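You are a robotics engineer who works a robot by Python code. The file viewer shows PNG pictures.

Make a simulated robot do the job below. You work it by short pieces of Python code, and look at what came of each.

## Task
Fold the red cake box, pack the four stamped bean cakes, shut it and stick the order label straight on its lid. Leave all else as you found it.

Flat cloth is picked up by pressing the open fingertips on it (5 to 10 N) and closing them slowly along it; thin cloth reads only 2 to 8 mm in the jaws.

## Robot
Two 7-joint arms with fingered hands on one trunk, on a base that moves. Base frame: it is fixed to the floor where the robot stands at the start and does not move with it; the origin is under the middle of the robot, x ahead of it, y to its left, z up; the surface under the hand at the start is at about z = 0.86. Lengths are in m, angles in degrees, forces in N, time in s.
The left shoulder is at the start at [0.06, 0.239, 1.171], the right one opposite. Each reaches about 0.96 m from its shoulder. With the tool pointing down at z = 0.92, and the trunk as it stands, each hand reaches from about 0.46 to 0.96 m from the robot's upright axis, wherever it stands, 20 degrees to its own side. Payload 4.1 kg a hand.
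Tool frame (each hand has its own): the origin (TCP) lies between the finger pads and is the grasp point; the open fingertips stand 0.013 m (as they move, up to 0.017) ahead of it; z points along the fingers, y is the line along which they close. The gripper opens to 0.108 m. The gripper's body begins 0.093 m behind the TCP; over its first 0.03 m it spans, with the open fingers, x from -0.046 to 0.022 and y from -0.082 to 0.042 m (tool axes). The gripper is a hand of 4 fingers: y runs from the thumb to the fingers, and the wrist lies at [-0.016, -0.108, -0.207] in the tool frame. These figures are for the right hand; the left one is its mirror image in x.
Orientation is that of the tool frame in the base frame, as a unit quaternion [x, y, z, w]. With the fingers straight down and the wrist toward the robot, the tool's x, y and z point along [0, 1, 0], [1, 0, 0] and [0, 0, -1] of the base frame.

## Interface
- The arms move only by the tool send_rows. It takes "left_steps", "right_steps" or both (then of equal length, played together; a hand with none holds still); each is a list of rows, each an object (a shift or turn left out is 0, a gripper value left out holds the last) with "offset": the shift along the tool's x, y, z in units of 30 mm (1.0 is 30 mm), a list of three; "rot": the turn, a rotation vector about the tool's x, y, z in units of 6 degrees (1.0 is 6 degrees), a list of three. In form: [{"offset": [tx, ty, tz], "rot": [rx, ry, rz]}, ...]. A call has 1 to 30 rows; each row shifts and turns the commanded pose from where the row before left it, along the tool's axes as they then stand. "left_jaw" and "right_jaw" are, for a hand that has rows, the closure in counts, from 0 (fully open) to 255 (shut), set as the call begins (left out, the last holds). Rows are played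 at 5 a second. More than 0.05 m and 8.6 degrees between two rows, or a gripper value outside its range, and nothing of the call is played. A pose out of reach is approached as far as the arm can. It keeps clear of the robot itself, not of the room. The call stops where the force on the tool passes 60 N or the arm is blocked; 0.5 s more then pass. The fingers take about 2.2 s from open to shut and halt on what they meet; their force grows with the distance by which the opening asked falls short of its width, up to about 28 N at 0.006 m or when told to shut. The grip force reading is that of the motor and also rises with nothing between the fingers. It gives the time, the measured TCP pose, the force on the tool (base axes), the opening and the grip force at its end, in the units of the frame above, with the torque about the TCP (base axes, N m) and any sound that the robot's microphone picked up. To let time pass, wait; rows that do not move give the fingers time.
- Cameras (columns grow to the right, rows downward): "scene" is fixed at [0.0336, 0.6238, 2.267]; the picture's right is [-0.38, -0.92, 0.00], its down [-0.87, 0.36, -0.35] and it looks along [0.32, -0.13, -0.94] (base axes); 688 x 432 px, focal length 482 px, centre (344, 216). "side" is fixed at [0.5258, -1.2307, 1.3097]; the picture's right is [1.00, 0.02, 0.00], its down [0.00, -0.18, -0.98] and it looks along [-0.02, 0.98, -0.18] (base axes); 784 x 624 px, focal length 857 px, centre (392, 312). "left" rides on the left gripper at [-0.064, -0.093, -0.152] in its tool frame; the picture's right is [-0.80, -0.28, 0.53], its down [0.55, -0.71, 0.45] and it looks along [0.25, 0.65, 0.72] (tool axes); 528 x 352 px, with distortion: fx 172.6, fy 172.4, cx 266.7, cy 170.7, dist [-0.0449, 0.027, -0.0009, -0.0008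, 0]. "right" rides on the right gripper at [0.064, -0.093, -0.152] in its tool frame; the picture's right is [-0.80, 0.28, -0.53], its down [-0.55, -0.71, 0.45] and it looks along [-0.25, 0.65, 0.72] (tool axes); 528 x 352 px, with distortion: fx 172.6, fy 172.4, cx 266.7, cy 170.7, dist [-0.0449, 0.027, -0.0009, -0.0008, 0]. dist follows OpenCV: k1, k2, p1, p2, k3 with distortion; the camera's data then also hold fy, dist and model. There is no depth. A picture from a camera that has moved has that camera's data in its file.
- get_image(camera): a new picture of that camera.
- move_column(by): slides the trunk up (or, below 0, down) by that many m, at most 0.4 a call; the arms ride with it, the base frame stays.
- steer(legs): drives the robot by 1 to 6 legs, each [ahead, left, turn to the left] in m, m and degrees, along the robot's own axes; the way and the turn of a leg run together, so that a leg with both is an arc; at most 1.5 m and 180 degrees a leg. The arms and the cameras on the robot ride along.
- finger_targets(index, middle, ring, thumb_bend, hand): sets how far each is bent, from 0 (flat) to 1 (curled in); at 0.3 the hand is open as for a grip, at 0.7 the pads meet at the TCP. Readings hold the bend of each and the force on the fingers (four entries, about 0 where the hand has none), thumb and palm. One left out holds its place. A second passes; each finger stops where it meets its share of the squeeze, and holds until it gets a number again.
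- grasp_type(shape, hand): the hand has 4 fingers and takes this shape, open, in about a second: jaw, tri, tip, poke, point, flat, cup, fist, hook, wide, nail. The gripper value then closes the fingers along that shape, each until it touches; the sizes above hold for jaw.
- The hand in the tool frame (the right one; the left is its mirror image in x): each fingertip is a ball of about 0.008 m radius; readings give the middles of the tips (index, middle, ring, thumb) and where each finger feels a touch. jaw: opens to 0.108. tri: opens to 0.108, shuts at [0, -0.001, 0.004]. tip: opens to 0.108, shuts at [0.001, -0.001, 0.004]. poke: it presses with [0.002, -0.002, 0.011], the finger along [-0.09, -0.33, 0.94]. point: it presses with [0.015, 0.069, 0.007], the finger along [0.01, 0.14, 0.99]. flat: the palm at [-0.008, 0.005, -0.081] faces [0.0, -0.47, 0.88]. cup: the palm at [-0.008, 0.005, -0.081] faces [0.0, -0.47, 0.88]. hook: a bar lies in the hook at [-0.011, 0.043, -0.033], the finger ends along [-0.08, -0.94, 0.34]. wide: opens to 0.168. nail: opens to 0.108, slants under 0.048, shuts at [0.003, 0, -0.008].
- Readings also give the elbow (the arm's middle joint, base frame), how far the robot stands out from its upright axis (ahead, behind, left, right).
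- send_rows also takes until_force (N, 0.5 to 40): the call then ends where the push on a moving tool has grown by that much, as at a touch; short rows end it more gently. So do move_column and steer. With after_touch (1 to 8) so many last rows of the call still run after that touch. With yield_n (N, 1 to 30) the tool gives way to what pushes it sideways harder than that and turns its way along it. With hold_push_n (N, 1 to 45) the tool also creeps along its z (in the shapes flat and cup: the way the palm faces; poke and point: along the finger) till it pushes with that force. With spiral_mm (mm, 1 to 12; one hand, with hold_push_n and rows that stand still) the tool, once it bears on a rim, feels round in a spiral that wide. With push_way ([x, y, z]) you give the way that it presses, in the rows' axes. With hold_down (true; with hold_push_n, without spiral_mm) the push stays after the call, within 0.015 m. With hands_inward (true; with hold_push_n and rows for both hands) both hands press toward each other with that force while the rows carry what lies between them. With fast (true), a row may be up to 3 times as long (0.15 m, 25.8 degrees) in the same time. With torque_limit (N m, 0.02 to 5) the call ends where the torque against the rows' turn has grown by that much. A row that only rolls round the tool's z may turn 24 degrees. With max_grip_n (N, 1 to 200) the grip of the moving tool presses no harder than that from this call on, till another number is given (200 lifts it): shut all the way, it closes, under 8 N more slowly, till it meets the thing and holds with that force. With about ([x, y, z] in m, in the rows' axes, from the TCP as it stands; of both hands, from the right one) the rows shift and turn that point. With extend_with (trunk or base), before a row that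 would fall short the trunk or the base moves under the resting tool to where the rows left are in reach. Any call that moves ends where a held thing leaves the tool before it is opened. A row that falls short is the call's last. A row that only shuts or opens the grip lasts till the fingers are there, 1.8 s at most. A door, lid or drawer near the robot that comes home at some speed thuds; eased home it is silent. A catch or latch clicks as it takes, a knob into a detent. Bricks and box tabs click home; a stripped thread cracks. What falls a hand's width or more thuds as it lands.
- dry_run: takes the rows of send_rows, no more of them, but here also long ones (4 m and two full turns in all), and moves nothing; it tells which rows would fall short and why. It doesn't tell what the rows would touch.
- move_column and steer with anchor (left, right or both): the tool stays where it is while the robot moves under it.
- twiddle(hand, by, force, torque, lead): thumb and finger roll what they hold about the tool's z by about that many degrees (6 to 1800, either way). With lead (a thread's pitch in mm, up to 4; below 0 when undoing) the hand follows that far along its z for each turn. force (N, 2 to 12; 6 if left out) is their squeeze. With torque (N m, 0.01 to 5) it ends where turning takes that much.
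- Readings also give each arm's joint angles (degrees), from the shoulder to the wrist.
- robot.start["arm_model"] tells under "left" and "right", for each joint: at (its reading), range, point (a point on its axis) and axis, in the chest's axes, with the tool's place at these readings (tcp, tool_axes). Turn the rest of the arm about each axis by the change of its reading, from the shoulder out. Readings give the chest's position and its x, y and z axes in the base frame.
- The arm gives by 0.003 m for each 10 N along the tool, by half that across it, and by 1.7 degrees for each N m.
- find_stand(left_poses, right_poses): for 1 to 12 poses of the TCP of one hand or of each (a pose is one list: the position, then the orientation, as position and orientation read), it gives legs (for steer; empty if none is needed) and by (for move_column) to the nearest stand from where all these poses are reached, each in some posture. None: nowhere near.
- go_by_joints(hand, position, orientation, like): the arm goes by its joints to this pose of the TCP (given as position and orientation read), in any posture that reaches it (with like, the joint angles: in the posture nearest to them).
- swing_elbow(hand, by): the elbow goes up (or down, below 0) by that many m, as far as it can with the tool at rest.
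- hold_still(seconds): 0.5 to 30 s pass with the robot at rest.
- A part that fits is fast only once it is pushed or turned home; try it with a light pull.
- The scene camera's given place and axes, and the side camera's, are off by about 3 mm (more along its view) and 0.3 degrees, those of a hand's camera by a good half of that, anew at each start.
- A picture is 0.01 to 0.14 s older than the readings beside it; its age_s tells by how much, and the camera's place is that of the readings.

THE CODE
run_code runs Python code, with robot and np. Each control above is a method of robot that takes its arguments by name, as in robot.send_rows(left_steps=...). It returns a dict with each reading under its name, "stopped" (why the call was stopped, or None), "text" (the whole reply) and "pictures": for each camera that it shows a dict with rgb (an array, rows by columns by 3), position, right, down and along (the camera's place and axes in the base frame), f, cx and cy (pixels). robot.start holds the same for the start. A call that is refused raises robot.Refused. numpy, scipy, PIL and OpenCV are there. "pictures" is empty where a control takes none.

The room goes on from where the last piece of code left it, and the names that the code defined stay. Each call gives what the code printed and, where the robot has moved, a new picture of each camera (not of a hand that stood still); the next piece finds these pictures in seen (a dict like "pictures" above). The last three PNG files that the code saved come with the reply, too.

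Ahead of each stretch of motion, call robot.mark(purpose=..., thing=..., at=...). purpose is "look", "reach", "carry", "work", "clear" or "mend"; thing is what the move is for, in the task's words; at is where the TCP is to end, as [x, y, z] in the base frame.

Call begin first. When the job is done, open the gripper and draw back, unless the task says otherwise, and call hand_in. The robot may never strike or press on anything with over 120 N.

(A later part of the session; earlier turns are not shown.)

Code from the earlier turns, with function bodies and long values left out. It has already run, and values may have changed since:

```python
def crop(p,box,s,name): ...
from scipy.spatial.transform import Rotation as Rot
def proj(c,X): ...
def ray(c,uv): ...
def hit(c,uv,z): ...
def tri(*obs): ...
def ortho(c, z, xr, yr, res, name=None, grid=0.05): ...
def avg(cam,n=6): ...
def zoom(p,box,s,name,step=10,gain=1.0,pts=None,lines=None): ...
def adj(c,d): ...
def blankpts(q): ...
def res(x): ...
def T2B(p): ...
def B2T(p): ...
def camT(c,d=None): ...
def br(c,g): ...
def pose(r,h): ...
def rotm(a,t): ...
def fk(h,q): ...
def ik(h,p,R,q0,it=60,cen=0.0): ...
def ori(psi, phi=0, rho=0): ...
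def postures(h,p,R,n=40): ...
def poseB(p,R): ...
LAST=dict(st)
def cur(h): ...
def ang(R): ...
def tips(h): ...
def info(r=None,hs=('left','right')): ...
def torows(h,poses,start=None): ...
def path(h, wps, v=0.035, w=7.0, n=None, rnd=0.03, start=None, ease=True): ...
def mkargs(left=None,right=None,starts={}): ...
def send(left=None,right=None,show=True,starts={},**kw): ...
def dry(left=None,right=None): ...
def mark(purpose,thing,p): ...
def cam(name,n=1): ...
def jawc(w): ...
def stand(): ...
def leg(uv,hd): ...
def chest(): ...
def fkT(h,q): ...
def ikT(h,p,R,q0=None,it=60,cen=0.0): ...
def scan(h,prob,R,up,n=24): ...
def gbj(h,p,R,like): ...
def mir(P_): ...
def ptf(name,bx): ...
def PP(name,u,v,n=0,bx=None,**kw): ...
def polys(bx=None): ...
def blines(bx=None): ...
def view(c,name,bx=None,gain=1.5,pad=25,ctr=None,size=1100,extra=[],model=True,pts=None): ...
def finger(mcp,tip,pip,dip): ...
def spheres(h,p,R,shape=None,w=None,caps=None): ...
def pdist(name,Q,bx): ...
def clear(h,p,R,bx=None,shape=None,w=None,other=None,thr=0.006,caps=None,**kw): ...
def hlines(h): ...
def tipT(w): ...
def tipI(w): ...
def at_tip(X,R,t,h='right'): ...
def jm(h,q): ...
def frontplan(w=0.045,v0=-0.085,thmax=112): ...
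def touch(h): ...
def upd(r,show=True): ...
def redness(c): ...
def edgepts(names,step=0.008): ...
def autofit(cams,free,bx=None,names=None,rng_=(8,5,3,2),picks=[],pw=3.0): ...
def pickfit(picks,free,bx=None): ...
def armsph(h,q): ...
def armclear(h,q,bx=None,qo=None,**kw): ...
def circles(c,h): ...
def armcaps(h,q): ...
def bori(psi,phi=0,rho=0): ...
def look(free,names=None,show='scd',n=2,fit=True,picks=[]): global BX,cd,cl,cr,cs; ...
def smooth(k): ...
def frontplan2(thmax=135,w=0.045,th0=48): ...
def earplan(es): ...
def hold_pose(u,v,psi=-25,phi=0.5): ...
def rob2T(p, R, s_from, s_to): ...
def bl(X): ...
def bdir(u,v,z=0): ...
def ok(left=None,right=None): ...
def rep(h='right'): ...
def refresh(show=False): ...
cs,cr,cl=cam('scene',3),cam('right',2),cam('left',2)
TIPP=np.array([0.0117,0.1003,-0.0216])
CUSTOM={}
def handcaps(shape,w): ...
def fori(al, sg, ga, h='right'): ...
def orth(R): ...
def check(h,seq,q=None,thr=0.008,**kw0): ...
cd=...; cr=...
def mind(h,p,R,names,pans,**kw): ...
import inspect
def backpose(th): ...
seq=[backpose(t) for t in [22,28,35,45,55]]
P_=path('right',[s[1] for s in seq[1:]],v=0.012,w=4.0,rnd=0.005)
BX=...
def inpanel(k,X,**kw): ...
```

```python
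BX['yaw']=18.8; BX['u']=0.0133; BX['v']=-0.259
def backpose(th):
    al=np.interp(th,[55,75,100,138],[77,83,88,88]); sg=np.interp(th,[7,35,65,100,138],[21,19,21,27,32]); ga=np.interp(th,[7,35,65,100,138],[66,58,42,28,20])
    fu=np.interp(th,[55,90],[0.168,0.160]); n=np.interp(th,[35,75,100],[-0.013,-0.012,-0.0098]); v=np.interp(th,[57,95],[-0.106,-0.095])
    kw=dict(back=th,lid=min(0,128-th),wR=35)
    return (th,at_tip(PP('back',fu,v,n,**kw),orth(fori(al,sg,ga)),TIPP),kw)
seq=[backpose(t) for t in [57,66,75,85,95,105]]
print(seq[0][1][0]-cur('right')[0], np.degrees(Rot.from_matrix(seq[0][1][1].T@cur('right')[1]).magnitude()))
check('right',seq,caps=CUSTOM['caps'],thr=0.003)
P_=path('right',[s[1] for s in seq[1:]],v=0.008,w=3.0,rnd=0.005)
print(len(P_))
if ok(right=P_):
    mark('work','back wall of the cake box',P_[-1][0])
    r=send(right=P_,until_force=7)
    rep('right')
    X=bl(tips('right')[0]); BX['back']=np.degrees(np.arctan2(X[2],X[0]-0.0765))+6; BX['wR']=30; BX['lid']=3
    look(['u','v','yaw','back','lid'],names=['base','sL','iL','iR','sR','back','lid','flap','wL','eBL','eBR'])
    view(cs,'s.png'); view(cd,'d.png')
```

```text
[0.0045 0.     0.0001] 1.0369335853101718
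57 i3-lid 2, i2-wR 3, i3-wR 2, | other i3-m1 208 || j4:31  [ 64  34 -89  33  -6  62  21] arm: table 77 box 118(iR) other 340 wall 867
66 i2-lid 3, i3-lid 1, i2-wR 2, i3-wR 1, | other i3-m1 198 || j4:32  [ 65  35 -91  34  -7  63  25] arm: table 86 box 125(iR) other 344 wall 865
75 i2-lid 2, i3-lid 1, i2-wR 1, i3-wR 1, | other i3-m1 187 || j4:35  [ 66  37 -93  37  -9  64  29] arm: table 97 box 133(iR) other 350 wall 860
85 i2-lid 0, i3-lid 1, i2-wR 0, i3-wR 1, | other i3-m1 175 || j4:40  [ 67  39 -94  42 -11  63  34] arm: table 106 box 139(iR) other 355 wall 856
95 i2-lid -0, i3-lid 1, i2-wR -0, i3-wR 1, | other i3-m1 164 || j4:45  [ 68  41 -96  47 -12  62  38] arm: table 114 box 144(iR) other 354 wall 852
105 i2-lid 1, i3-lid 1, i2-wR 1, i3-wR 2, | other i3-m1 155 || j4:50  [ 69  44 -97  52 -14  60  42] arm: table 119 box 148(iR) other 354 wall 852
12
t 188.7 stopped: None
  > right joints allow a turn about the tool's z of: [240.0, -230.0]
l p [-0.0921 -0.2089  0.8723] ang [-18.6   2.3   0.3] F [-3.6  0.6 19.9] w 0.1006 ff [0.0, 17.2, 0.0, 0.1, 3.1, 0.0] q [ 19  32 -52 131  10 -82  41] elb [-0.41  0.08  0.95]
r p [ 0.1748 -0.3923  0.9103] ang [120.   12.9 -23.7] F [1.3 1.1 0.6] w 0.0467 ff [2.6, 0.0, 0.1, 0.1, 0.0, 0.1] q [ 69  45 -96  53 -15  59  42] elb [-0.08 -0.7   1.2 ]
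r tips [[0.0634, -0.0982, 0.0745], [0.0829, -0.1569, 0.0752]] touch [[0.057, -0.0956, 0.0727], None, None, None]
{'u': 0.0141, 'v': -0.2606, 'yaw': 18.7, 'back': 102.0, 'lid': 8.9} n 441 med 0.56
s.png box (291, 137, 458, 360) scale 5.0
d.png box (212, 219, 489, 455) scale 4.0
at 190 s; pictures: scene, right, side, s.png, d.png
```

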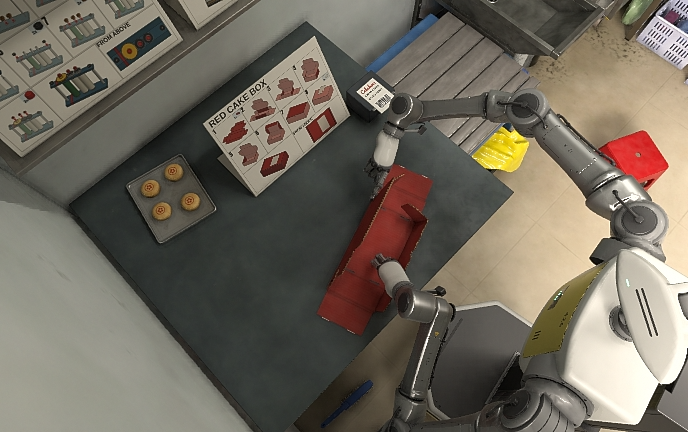

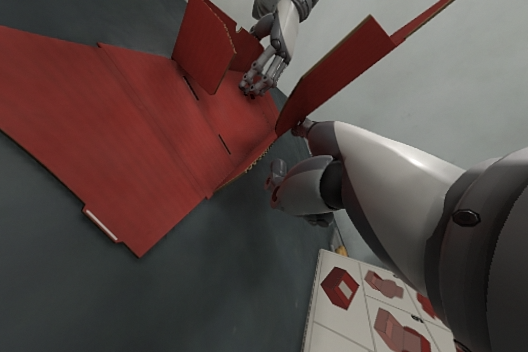

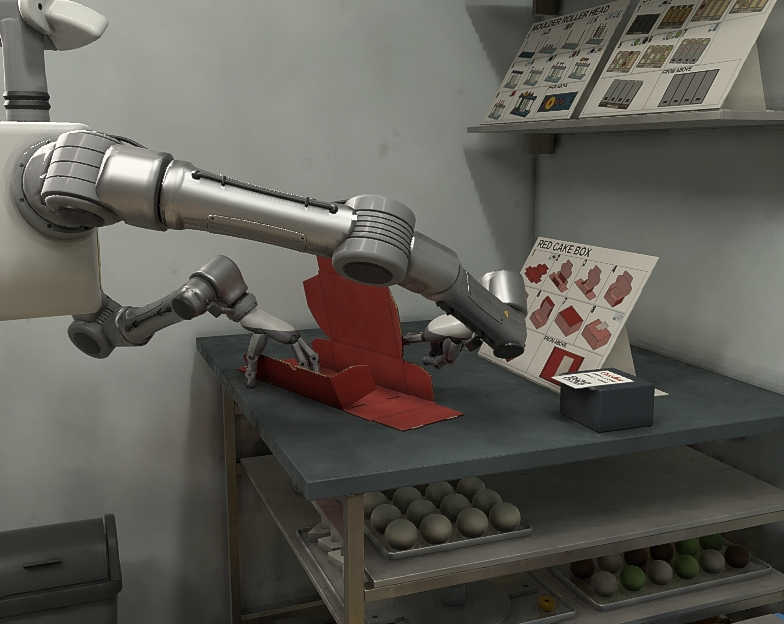

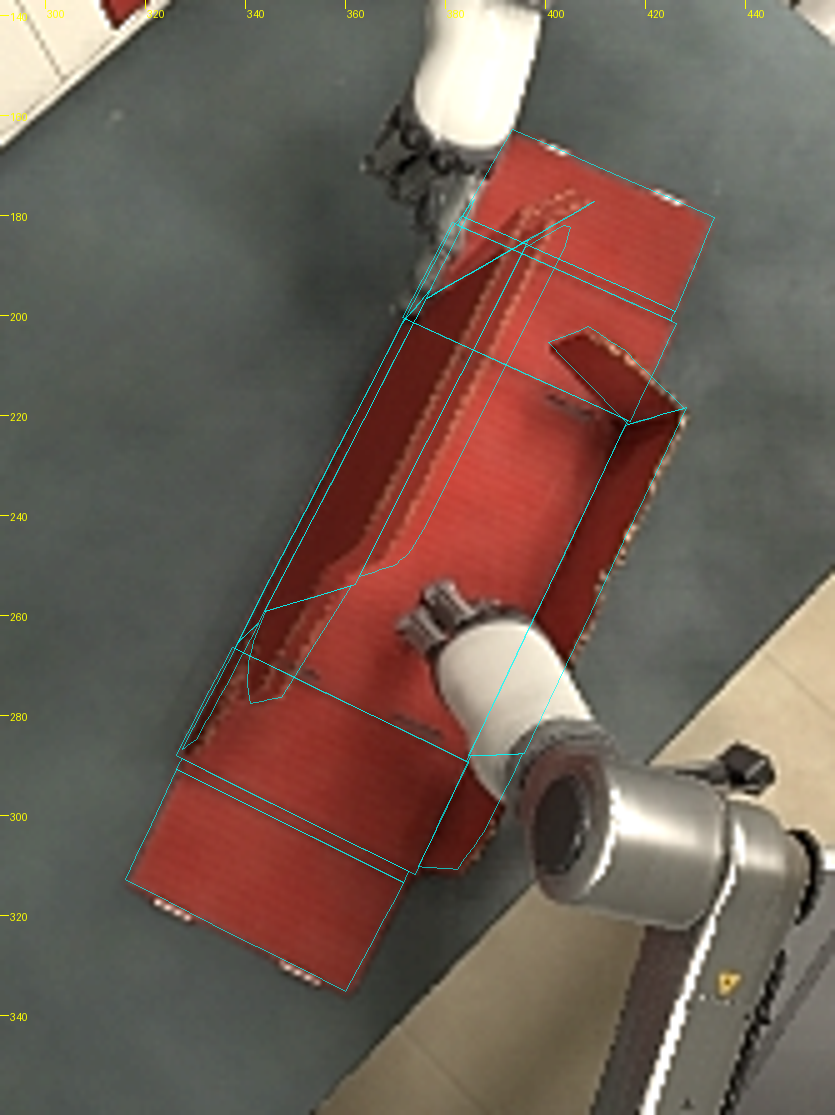

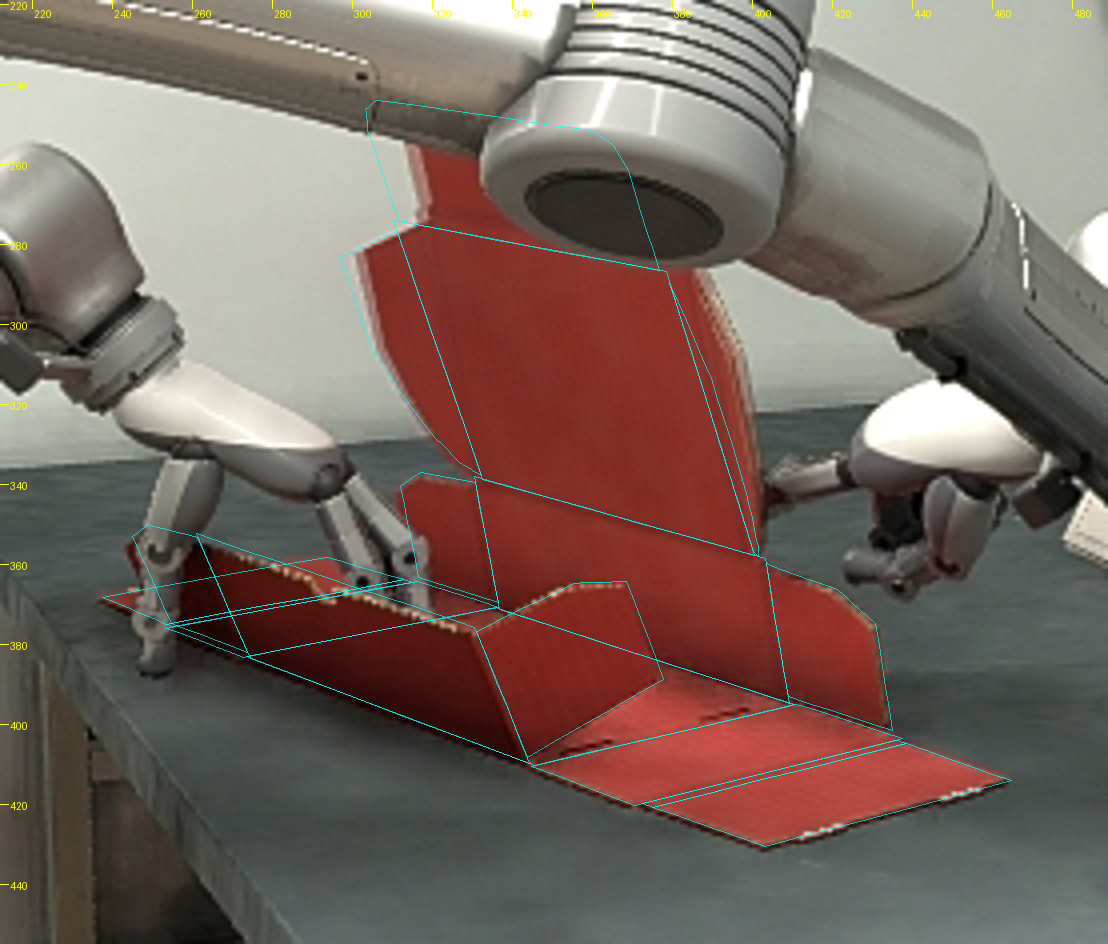

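```python
BX['back']=103; BX['lid']=3
for th in [115,120,125,130,135,140]:
    for ld in [0,-10]:
        print(th,ld,clear('left',*cur('left'),thr=0.015,back=th,lid=ld),armclear('left',LAST['left_joint angles'],back=th,lid=ld))
def backpose(th):
    al=np.interp(th,[55,75,100,138],[77,83,88,88]); sg=np.interp(th,[7,35,65,100,138],[21,19,21,27,32]); ga=np.interp(th,[7,35,65,100,138],[66,58,42,28,20])
    fu=np.interp(th,[55,90,105,135],[0.168,0.160,0.158,0.150]); n=np.interp(th,[35,75,100],[-0.013,-0.012,-0.0098]); v=np.interp(th,[57,95],[-0.106,-0.095])
    kw=dict(back=th,lid=min(0,130-th),wR=30)
    return (th,at_tip(PP('back',fu,v,n,**kw),orth(fori(al,sg,ga)),TIPP),kw)
seq=[backpose(t) for t in [105,115,125,132,138]]
print(seq[0][1][0]-cur('right')[0])
check('right',seq,caps=CUSTOM['caps'],thr=0.008)
```

```text
115 0 i2-base 14, i3-base -0, m2-base 15, m3-base -0, r3-base 4, t1-front -7, t2-front 0, t1-eFL -5, t2-eFL 0, t3-table 0, | other m1-i3 154 arm: table 156 box 93(flap) other 313 wall 201
115 -10 i2-base 14, i3-base -0, m2-base 15, m3-base -0, r3-base 4, t1-front -7, t2-front 0, t1-eFL -5, t2-eFL 0, t3-table 0, | other m1-i3 154 arm: table 156 box 119(eFL) other 313 wall 201
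120 0 i2-base 14, i3-base -0, m2-base 15, m3-base -0, r3-base 4, t1-front -7, t2-front 0, t1-eFL -5, t2-eFL 0, t3-table 0, | other m1-i3 154 arm: table 156 box 73(flap) other 313 wall 201
120 -10 i2-base 14, i3-base -0, m2-base 15, m3-base -0, r3-base 4, t1-front -7, t2-front 0, t1-eFL -5, t2-eFL 0, t3-table 0, | other m1-i3 154 arm: table 156 box 103(flap) other 313 wall 201
125 0 i2-base 14, i3-base -0, m2-base 15, m3-base -0, r3-base 4, t1-front -7, t2-front 0, t1-eFL -5, t2-eFL 0, t3-table 0, | other m1-i3 154 arm: table 156 box 55(flap) other 313 wall 201
125 -10 i2-base 14, i3-base -0, m2-base 15, m3-base -0, r3-base 4, t1-front -7, t2-front 0, t1-eFL -5, t2-eFL 0, t3-table 0, | other m1-i3 154 arm: table 156 box 82(flap) other 313 wall 201
130 0 i2-base 14, i3-base -0, m2-base 15, m3-base -0, r3-base 4, t1-front -7, t2-front 0, palm-lid 9, t1-eFL -5, t2-eFL 0, palm-wL 11, t3-table 0, | other m1-i3 154 arm: table 156 box 41(flap) other 313 wall 201
130 -10 i2-base 14, i3-base -0, m2-base 15, m3-base -0, r3-base 4, t1-front -7, t2-front 0, t1-eFL -5, t2-eFL 0, t3-table 0, | other m1-i3 154 arm: table 156 box 63(flap) other 313 wall 201
135 0 i2-base 14, i3-base -0, m2-base 15, m3-base -0, r3-base 4, t1-front -7, t2-front 0, m1-lid 11, palm-lid -5, r1-lid 2, flange-flap 11, t1-eFL -5, t2-eFL 0, palm-wL -1, r1-wL 8, t3-table 0, | other m1-i3 154 arm: table 156 box 33(flap) other 313 wall 201
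135 -10 i2-base 14, i3-base -0, m2-base 15, m3-base -0, r3-base 4, t1-front -7, t2-front 0, palm-lid 9, t1-eFL -5, t2-eFL 0, palm-wL 12, t3-table 0, | other m1-i3 154 arm: table 156 box 47(flap) other 313 wall 201
140 0 i2-base 14, i3-base -0, m2-base 15, m3-base -0, r3-base 4, t1-front -7, t2-front 0, flange-lid 11, i1-lid 7, m1-lid -3, m2-lid 14, palm-lid -17, r1-lid -11, r2-lid 11, flange-flap -1, palm-flap 7, t1-eFL -5, t2-eFL 0, flange-wL 14, palm-wL -14, r1-wL 2, t3-table 0, | other m1-i3 154 arm: table 156 box 33(flap) other 313 wall 201
140 -10 i2-base 14, i3-base -0, m2-base 15, m3-base -0, r3-base 4, t1-front -7, t2-front 0, m1-lid 12, palm-lid -4, r1-lid 2, t1-eFL -5, t2-eFL 0, palm-wL 0, r1-wL 8, t3-table 0, | other m1-i3 154 arm: table 156 box 36(flap) other 313 wall 201
[ 0.0021 -0.0039 -0.0026]
105 i3-back 3, i2-lid 1, i3-lid 1, i2-wR 1, i3-wR 2, | other i3-m1 157 || j4:49  [ 69  43 -97  51 -14  60  42] arm: table 117 box 146(iR) other 354 wall 854
115 i2-back 7, i3-back 2, i2-lid 2, i3-lid 1, i2-wR 2, i3-wR 3, | other i3-m1 150 || j3:50  [ 69  46 -97  55 -16  58  44] arm: table 117 box 146(iR) other 354 wall 855
125 i2-back 6, i3-back 1, i2-lid 4, i3-lid 1, i2-wR 4, i3-wR 4, | other i3-m1 145 || j3:49  [ 69  47 -98  59 -17  55  47] arm: table 115 box 143(iR) other 354 wall 856
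132 i2-back 6, i3-back 1, i2-lid 5, i3-lid 1, t3-eBR 8, i2-wR 5, i3-wR 4, | other i3-m1 142 || j3:48  [ 69  48 -99  61 -18  54  49] arm: table 113 box 141(iR) other 354 wall 856
138 i2-back 6, i3-back 1, i2-lid 5, i3-lid 1, t2-eBR 6, t3-eBR 6, i2-wR 5, i3-wR 4, | other i3-m1 139 || j3:47  [  69   49 -100   62  -18   53   50] arm: table 111 box 139(iR) other 354 wall 856
at 190 s; pictures: none, as the robot has not moved
```

```python
P_=path('right',[s[1] for s in seq[1:]],v=0.007,w=3.0,rnd=0.005)
print(len(P_))
if ok(right=P_):
    mark('work','back wall of the cake box',P_[-1][0])
    r=send(right=P_,until_force=5)
    rep('right')
    X=bl(tips('right')[0]); BX['back']=np.degrees(np.arctan2(X[2],X[0]-0.0765))+7; BX['wR']=30; BX['lid']=-3
    look(['u','v','yaw','back','lid'],names=['base','sL','iL','iR','sR','back','lid','flap','wL','eBL','eBR'])
    view(cs,'s.png'); view(cd,'d.png')
```

```text
9
t 195.2 stopped: None
  > right joints allow a turn about the tool's z of: [220.0, -240.0]
l p [-0.0918 -0.2091  0.8727] ang [-18.7   2.8   0.4] F [-2.1  0.6 20.2] w 0.1013 ff [0.0, 16.2, 0.1, 0.0, 4.5, 0.0] q [ 19  32 -52 131  10 -82  41] elb [-0.41  0.08  0.95]
r p [ 0.1345 -0.4161  0.8849] ang [117.7   9.9 -16.8] F [1.8 0.5 0.5] w 0.0555 ff [0.0, 0.0, 0.0, 0.0, 2.1, 0.1] q [ 69  49 -99  63 -18  53  50] elb [-0.09 -0.73  1.21]
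r tips [[0.0309, -0.092, 0.0628], [0.0401, -0.1613, 0.0516]] touch [None, None, None, [0.036, -0.1553, 0.0439]]
{'u': 0.0139, 'v': -0.2585, 'yaw': 19.1, 'back': 138.0, 'lid': -5.7} n 492 med 0.39
s.png box (291, 138, 463, 361) scale 5.0
d.png box (211, 257, 489, 455) scale 4.0
at 197 s; pictures: scene, right, side, s.png, d.png
```

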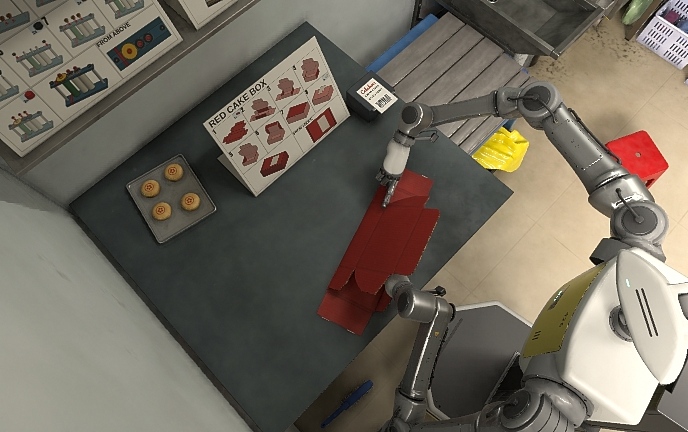

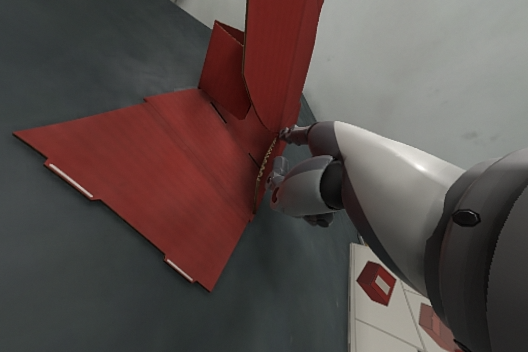

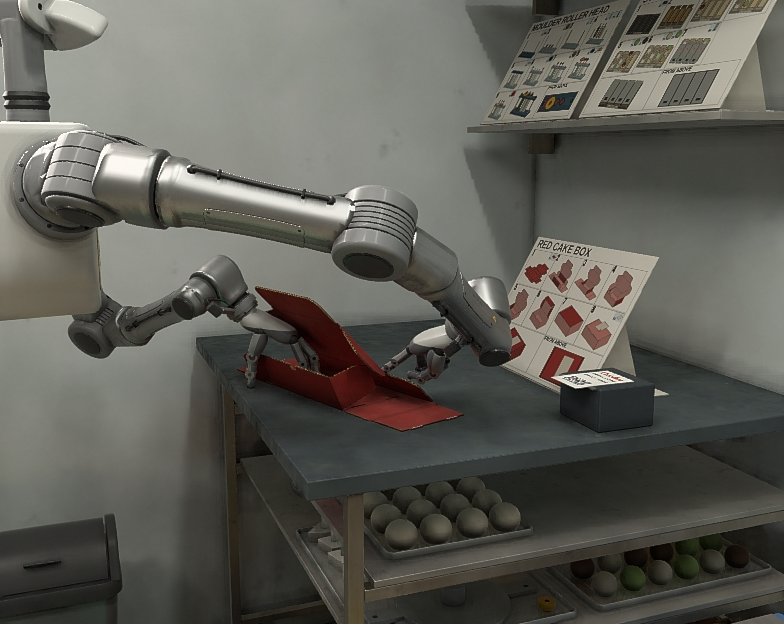

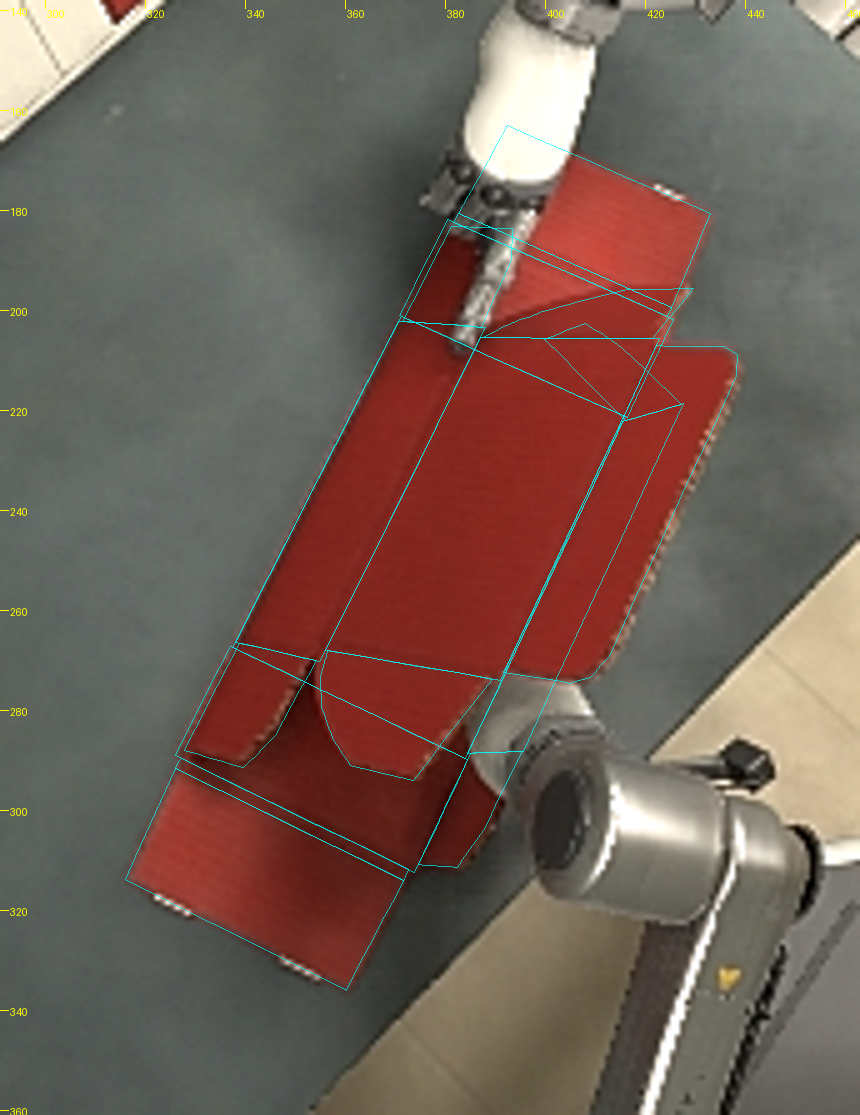

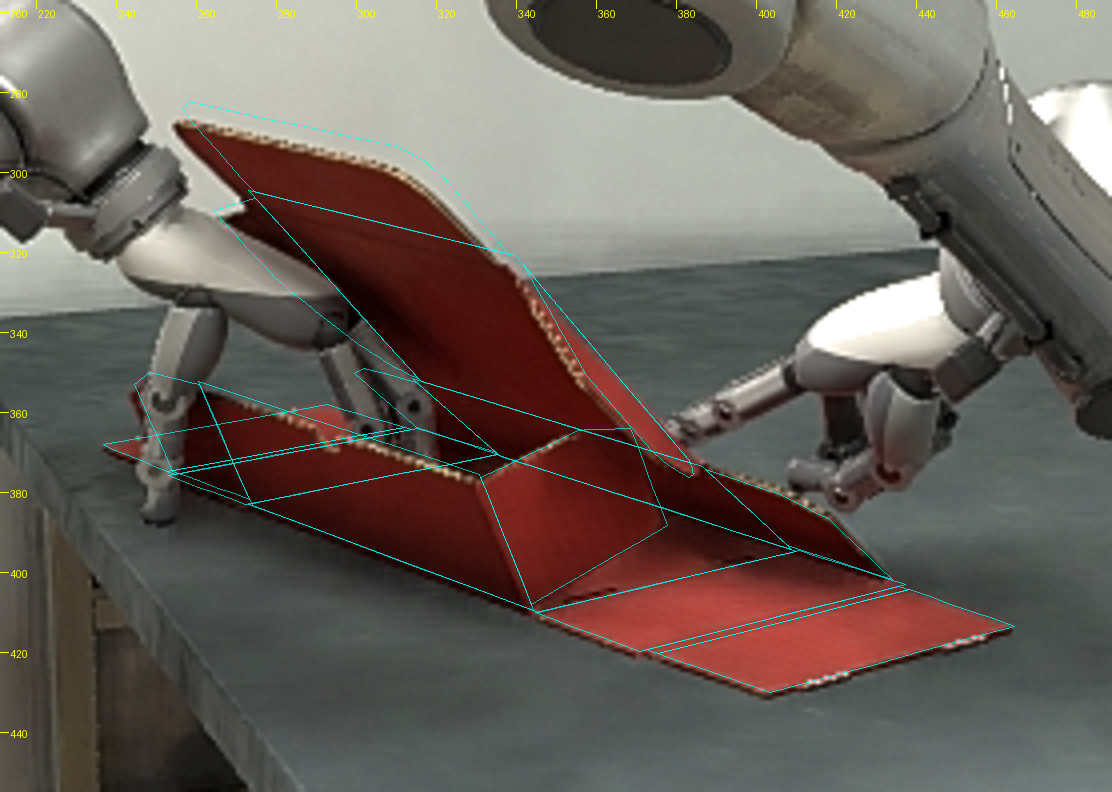

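```python
def backret(th):
    al=np.interp(th,[70,138],[82,88]); sg=np.interp(th,[70,138],[29,32]); ga=np.interp(th,[70,138],[24,20])
    fu=np.interp(th,[70,138],[0.140,0.150]); v=np.interp(th,[70,100,138],[-0.108,-0.098,-0.095])
    kw=dict(back=th,lid=0 if th<130 else -5,wR=28)
    return (th,at_tip(PP('back',fu,v,-0.0098,**kw),orth(fori(al,sg,ga)),TIPP),kw)
seq=[backret(t) for t in [138,125,110,95,82,70]]
print(seq[0][1][0]-cur('right')[0])
check('right',seq,caps=CUSTOM['caps'],thr=0.008)
P_=path('right',[s[1] for s in seq[1:]],v=0.008,w=3.0,rnd=0.005)
print(len(P_))
if ok(right=P_):
    mark('work','back wall of the cake box',P_[-1][0])
    r=send(right=P_,until_force=6)
    rep('right')
    BX['back']=75; BX['wR']=28; BX['lid']=-2
    look(['u','v','yaw','back','lid'],names=['base','sL','iL','iR','sR','back','lid','flap','wL','eBL','eBR'])
    view(cs,'s.png'); view(cd,'d.png')
```

```text
[ 0.0017  0.0035 -0.0001]
138 i2-back 6, i3-back 1, i2-lid 5, i3-lid 1, t2-eBR 6, t3-eBR 6, i2-wR 5, i3-wR 5, | other i3-m1 137 || j3:47  [  69   48 -100   62  -18   53   50] arm: table 111 box 139(iR) other 354 wall 853
125 i2-back 4, i3-back 1, i2-lid 4, i3-lid 1, i2-eBR 6, i3-eBR 7, t3-eBR 8, i2-wR 4, i3-wR 4, | other i3-m1 144 || j3:48  [ 69  47 -99  59 -17  54  50] arm: table 116 box 144(iR) other 354 wall 852
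110 i2-back 2, i3-back 1, i2-lid 2, i3-lid 1, i2-eBR 3, i3-eBR 4, i2-wR 2, i3-wR 2, | other i3-m1 155 || j3:48  [ 69  45 -99  55 -16  56  49] arm: table 117 box 146(iR) other 354 wall 851
95 i2-back -1, i3-back -0, i2-lid 1, i3-lid 1, i2-eBR -0, i3-eBR 1, i2-wR 1, i3-wR 2, | other i3-m1 167 || j4:47  [ 69  43 -98  49 -14  58  48] arm: table 114 box 136(wR) other 354 wall 851
82 i2-back -3, i3-back -2, i2-lid 2, i3-lid 1, i1-eBR 6, i2-eBR -3, i3-eBR -2, i1-wR 7, i2-wR 2, i3-wR 2, | other i3-m1 179 || j4:41  [ 68  40 -98  43 -13  60  46] arm: table 107 box 132(wR) other 354 wall 853
70 i2-back -2, i3-back -2, i2-lid 6, i3-lid 4, i1-eBR 2, i2-eBR -6, i3-eBR -4, i2-wR 4, i3-wR 5, | other i3-m1 189 || j4:36  [ 68  37 -98  38 -11  62  44] arm: table 98 box 136(wR) other 351 wall 855
12
t 203.2 stopped: None
  > right joints allow a turn about the tool's z of: [270.0, -20.0]
l p [-0.092  -0.2092  0.8726] ang [-18.9   2.5   0.3] F [-3.   0.3 19.5] w 0.1013 ff [0.1, 17.0, 0.0, 0.1, 3.2, 0.0] q [ 19  32 -52 131  10 -82  41] elb [-0.41  0.08  0.95]
r p [ 0.2115 -0.4004  0.8835] ang [113.3  12.1 -20.7] F [1.1 0.1 0.4] w 0.0512 ff [0.8, 0.1, 0.1, 0.1, 0.0, 0.0] q [ 67  38 -98  39 -12  62  45] elb [-0.08 -0.66  1.17]
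r tips [[0.1078, -0.1085, 0.0568], [0.1158, -0.1736, 0.0499]] touch [[0.0961, -0.1244, 0.0672], None, None, None]
{'u': 0.0124, 'v': -0.2601, 'yaw': 18.7, 'back': 76.0, 'lid': -4.4} n 469 med 0.63
s.png box (283, 130, 459, 360) scale 5.0
d.png box (211, 212, 488, 455) scale 4.0
at 205 s; pictures: scene, right, side, s.png, d.png
```

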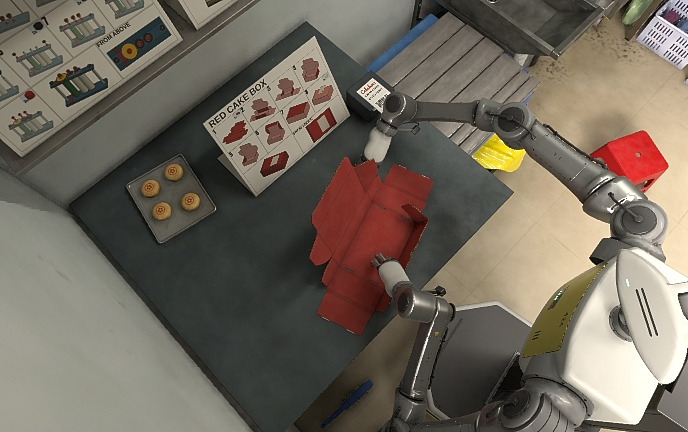

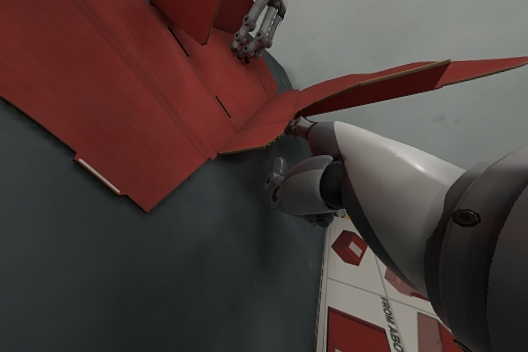

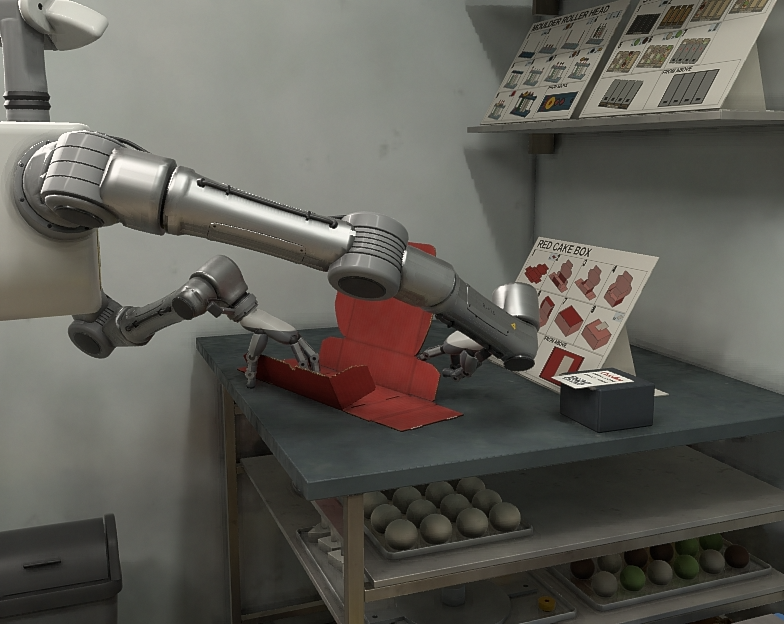

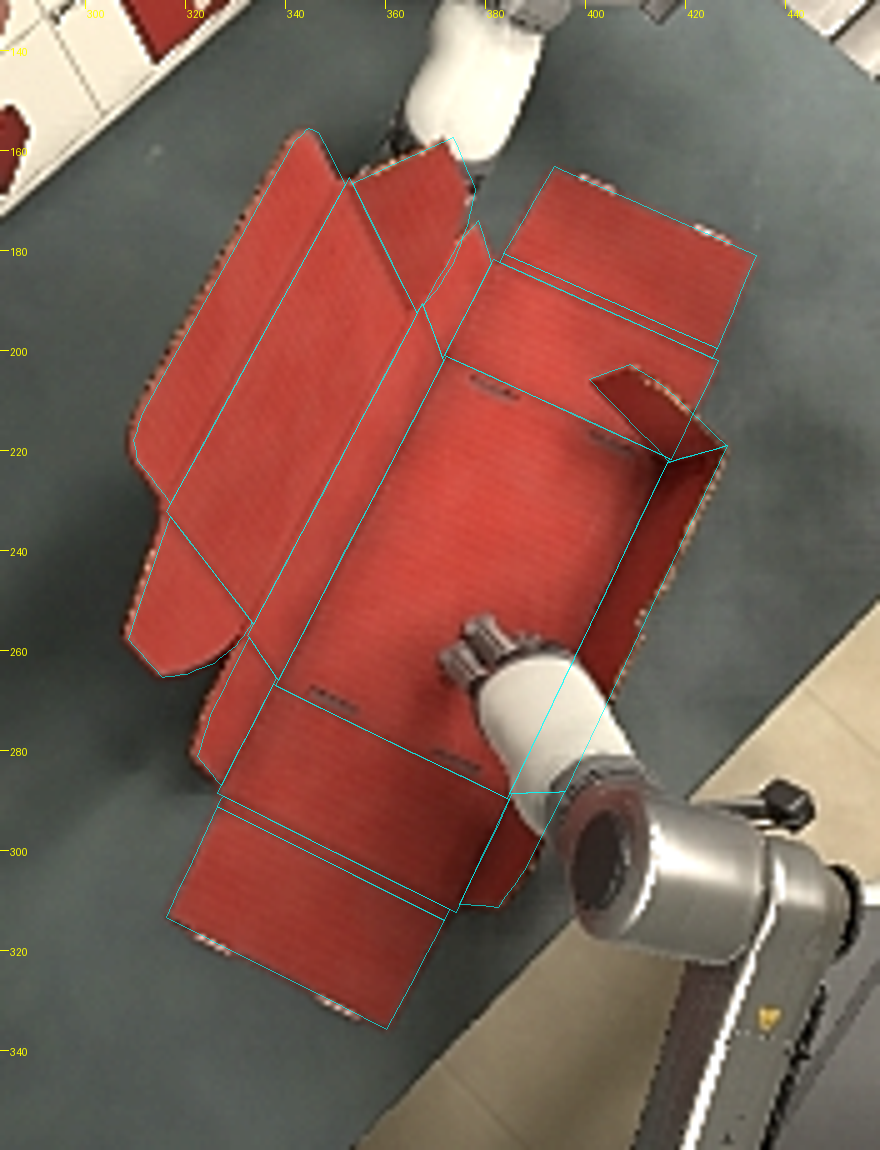

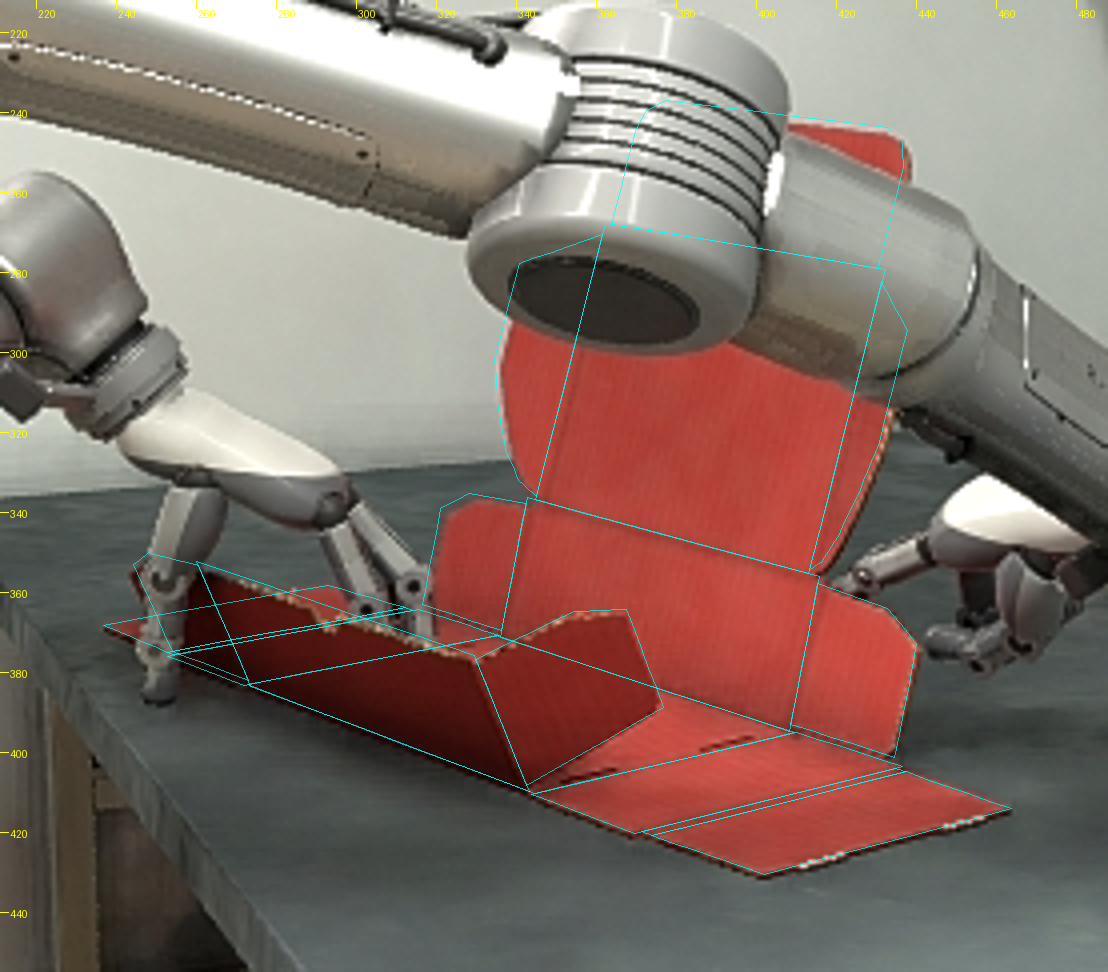

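```python
for i in range(2):
    upd(robot.hold_still(seconds=0.7)); rep('right'); print(LAST['right_mean force'])
look(['u','v','yaw','back','lid'],names=['base','sL','iL','iR','sR','back','lid','flap','wL','eBL','eBR'],n=1)
look(['u','v','yaw','back','lid'],names=['base','sL','iL','iR','sR','back','lid','flap','wL','eBL','eBR'],n=1)
look(['u','v','yaw','back','lid'],names=['base','sL','iL','iR','sR','back','lid','flap','wL','eBL','eBR'],n=1)
view(cl,'l.png')
```

```text
t 207.7 stopped: None
l p [-0.0918 -0.2091  0.8728] ang [-18.7   2.8   0.3] F [-3.  -0.6 19.7] w 0.1013 ff [0.0, 16.1, 0.0, 0.1, 4.0, 0.0] q [ 19  32 -52 131  10 -82  41] elb [-0.41  0.08  0.95]
r p [ 0.2112 -0.4002  0.8832] ang [113.3  12.  -20.7] F [ 0.3 -0.4  0. ] w 0.0511 ff [0.5, 0.0, 0.0, 0.1, 0.1, 0.0] q [ 67  38 -98  39 -12  62  45] elb [-0.08 -0.66  1.17]
r tips [[0.1102, -0.1064, 0.0563], [0.1187, -0.1714, 0.0495]] touch [[0.0992, -0.1245, 0.0675], None, None, None]
[0.38, 0.11, 0.01]
t 208.6 stopped: None
l p [-0.0918 -0.2092  0.8727] ang [-18.9   2.8   0.2] F [-2.   0.1 21.5] w 0.1013 ff [0.0, 17.3, 0.1, 0.1, 2.9, 0.0] q [ 19  32 -52 131  10 -82  41] elb [-0.41  0.08  0.95]
r p [ 0.2113 -0.4005  0.8831] ang [113.3  12.  -20.7] F [ 0.1  0.4 -0.5] w 0.051 ff [0.3, 0.0, 0.0, 0.0, 0.0, 0.0] q [ 67  38 -98  39 -12  62  45] elb [-0.08 -0.66  1.17]
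r tips [[0.1102, -0.1067, 0.0562], [0.1187, -0.1717, 0.0494]] touch [[0.0991, -0.1219, 0.0671], None, None, None]
[0.53, 0.0, 0.0]
{'u': 0.0124, 'v': -0.2601, 'yaw': 18.7, 'back': 73.2, 'lid': -1.5} n 492 med 0.45
{'u': 0.0123, 'v': -0.2602, 'yaw': 18.6, 'back': 74.0, 'lid': -1.4} n 484 med 0.5
{'u': 0.0128, 'v': -0.2598, 'yaw': 18.6, 'back': 78.8, 'lid': -8.8} n 413 med 0.54
l.png box (0, 0, 395, 352) scale 3.0
at 213 s; pictures: scene, side, l.png
```

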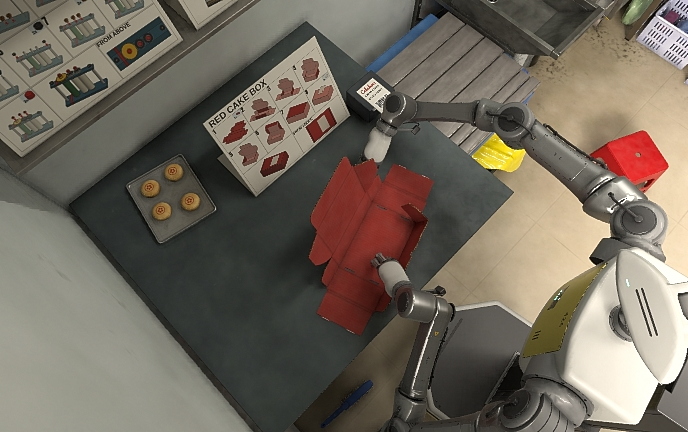

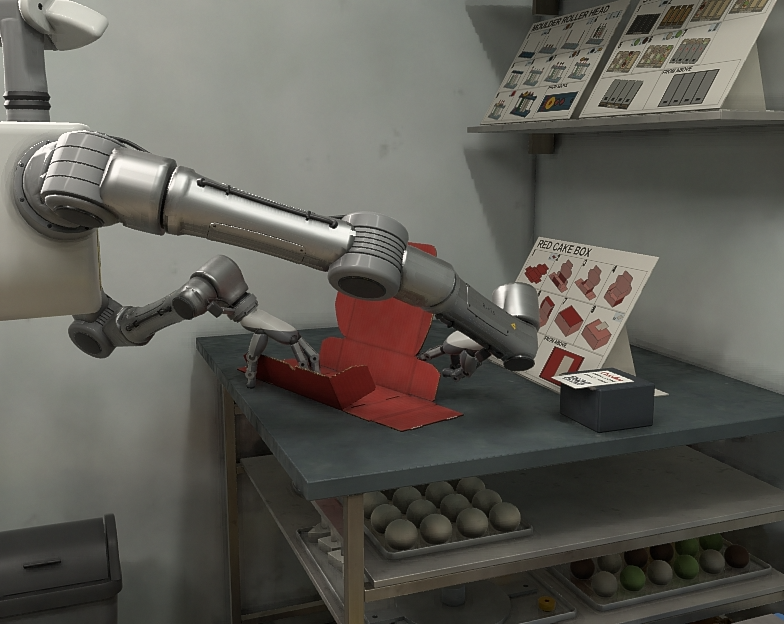

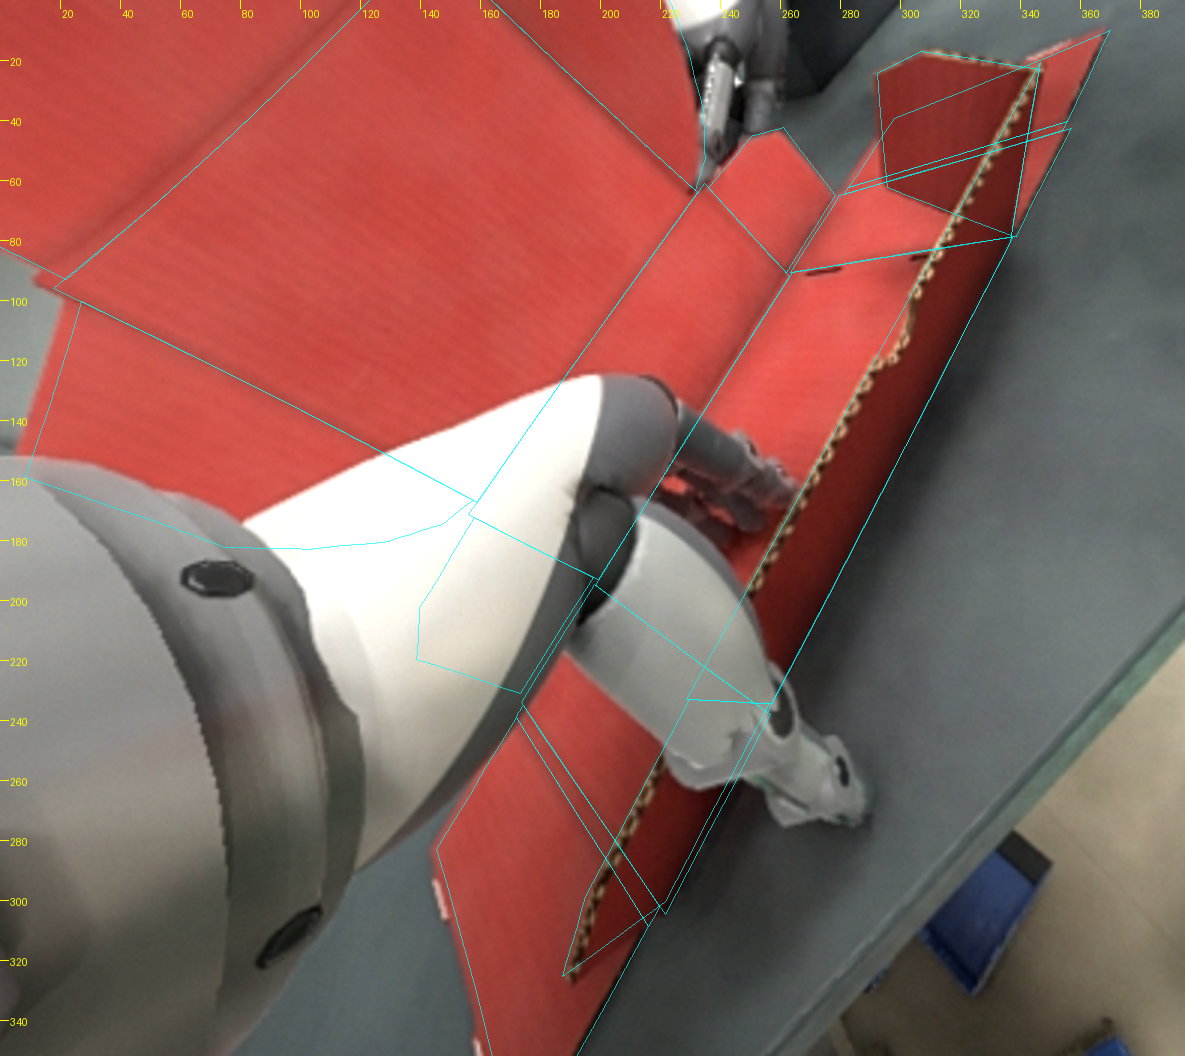

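```python
p,R=cur('right')
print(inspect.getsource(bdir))
P_=path('right',[(p+bdir([0.010,-0.002,-0.003]),R),(p+bdir([0.019,-0.005,-0.008]),R)],v=0.004,w=3.0,rnd=0.005)
print(len(P_),clear('right',*P_[-1],caps=CUSTOM['caps'],back=58,lid=-3))
if ok(right=P_):
    mark('clear','back wall of the cake box',P_[-1][0])
    r=send(right=P_+[P_[-1]]*3,until_force=6)
    rep('right'); print(LAST['right_mean force'])
    BX['back']=68; BX['wR']=28; BX['lid']=-3
    for i in range(3):
        look(['u','v','yaw','back','lid'],names=['base','sL','iL','iR','sR','back','lid','flap','wL','eBL','eBR'],n=1)
    view(cd,'d.png')
```

```text
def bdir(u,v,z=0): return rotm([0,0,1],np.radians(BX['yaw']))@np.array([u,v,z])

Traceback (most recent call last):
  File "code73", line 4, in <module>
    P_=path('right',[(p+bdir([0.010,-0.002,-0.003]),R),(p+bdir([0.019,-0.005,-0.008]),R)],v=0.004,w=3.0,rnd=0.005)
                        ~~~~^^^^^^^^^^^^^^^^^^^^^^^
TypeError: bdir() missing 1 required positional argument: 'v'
at 213 s; pictures: none, as the robot has not moved
```

```python
p,R=cur('right')
P_=path('right',[(p+bdir(0.010,-0.002,-0.003),R),(p+bdir(0.019,-0.005,-0.008),R)],v=0.004,w=3.0,rnd=0.005)
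print(len(P_),clear('right',*P_[-1],caps=CUSTOM['caps'],back=58,lid=-3))
if ok(right=P_):
    mark('clear','back wall of the cake box',P_[-1][0])
    r=send(right=P_+[P_[-1]]*3,until_force=6)
    rep('right'); print(LAST['right_mean force'])
    BX['back']=68; BX['wR']=28; BX['lid']=-3
    for i in range(3):
        look(['u','v','yaw','back','lid'],names=['base','sL','iL','iR','sR','back','lid','flap','wL','eBL','eBR'],n=1)
    view(cd,'d.png')
```

```text
7 i2-back 6, i1-eBR 4, i2-eBR 2, i3-eBR 4, | other i3-m1 205
t 217.6 stopped: None
  > right joints allow a turn about the tool's z of: [250.0, 0.0]
l p [-0.0919 -0.2093  0.8725] ang [-18.9   2.6   0.2] F [-0.9 -0.3 19.3] w 0.1011 ff [0.0, 14.9, 0.0, 0.0, 5.1, 0.0] q [ 19  32 -52 131  10 -82  41] elb [-0.41  0.08  0.95]
r p [ 0.2328 -0.4002  0.8736] ang [113.3  12.  -20.7] F [ 0.5 -0.6  0.8] w 0.0527 ff [0.0, 0.0, 0.0, 0.1, 0.0, 0.0] q [  67   30 -100   21   -8   71   42] elb [-0.07 -0.62  1.14]
r tips [[0.1296, -0.1118, 0.0476], [0.1389, -0.1784, 0.0399]] touch []
[-0.26, -0.17, -0.11]
{'u': 0.0129, 'v': -0.2598, 'yaw': 18.7, 'back': 71.3, 'lid': -1.6} n 476 med 0.55
{'u': 0.0123, 'v': -0.2599, 'yaw': 18.6, 'back': 70.8, 'lid': -1.4} n 496 med 0.57
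{'u': 0.0123, 'v': -0.2599, 'yaw': 18.6, 'back': 70.8, 'lid': -1.4} n 495 med 0.56
d.png box (211, 214, 488, 455) scale 4.0
at 223 s; pictures: scene, right, side, d.png
```

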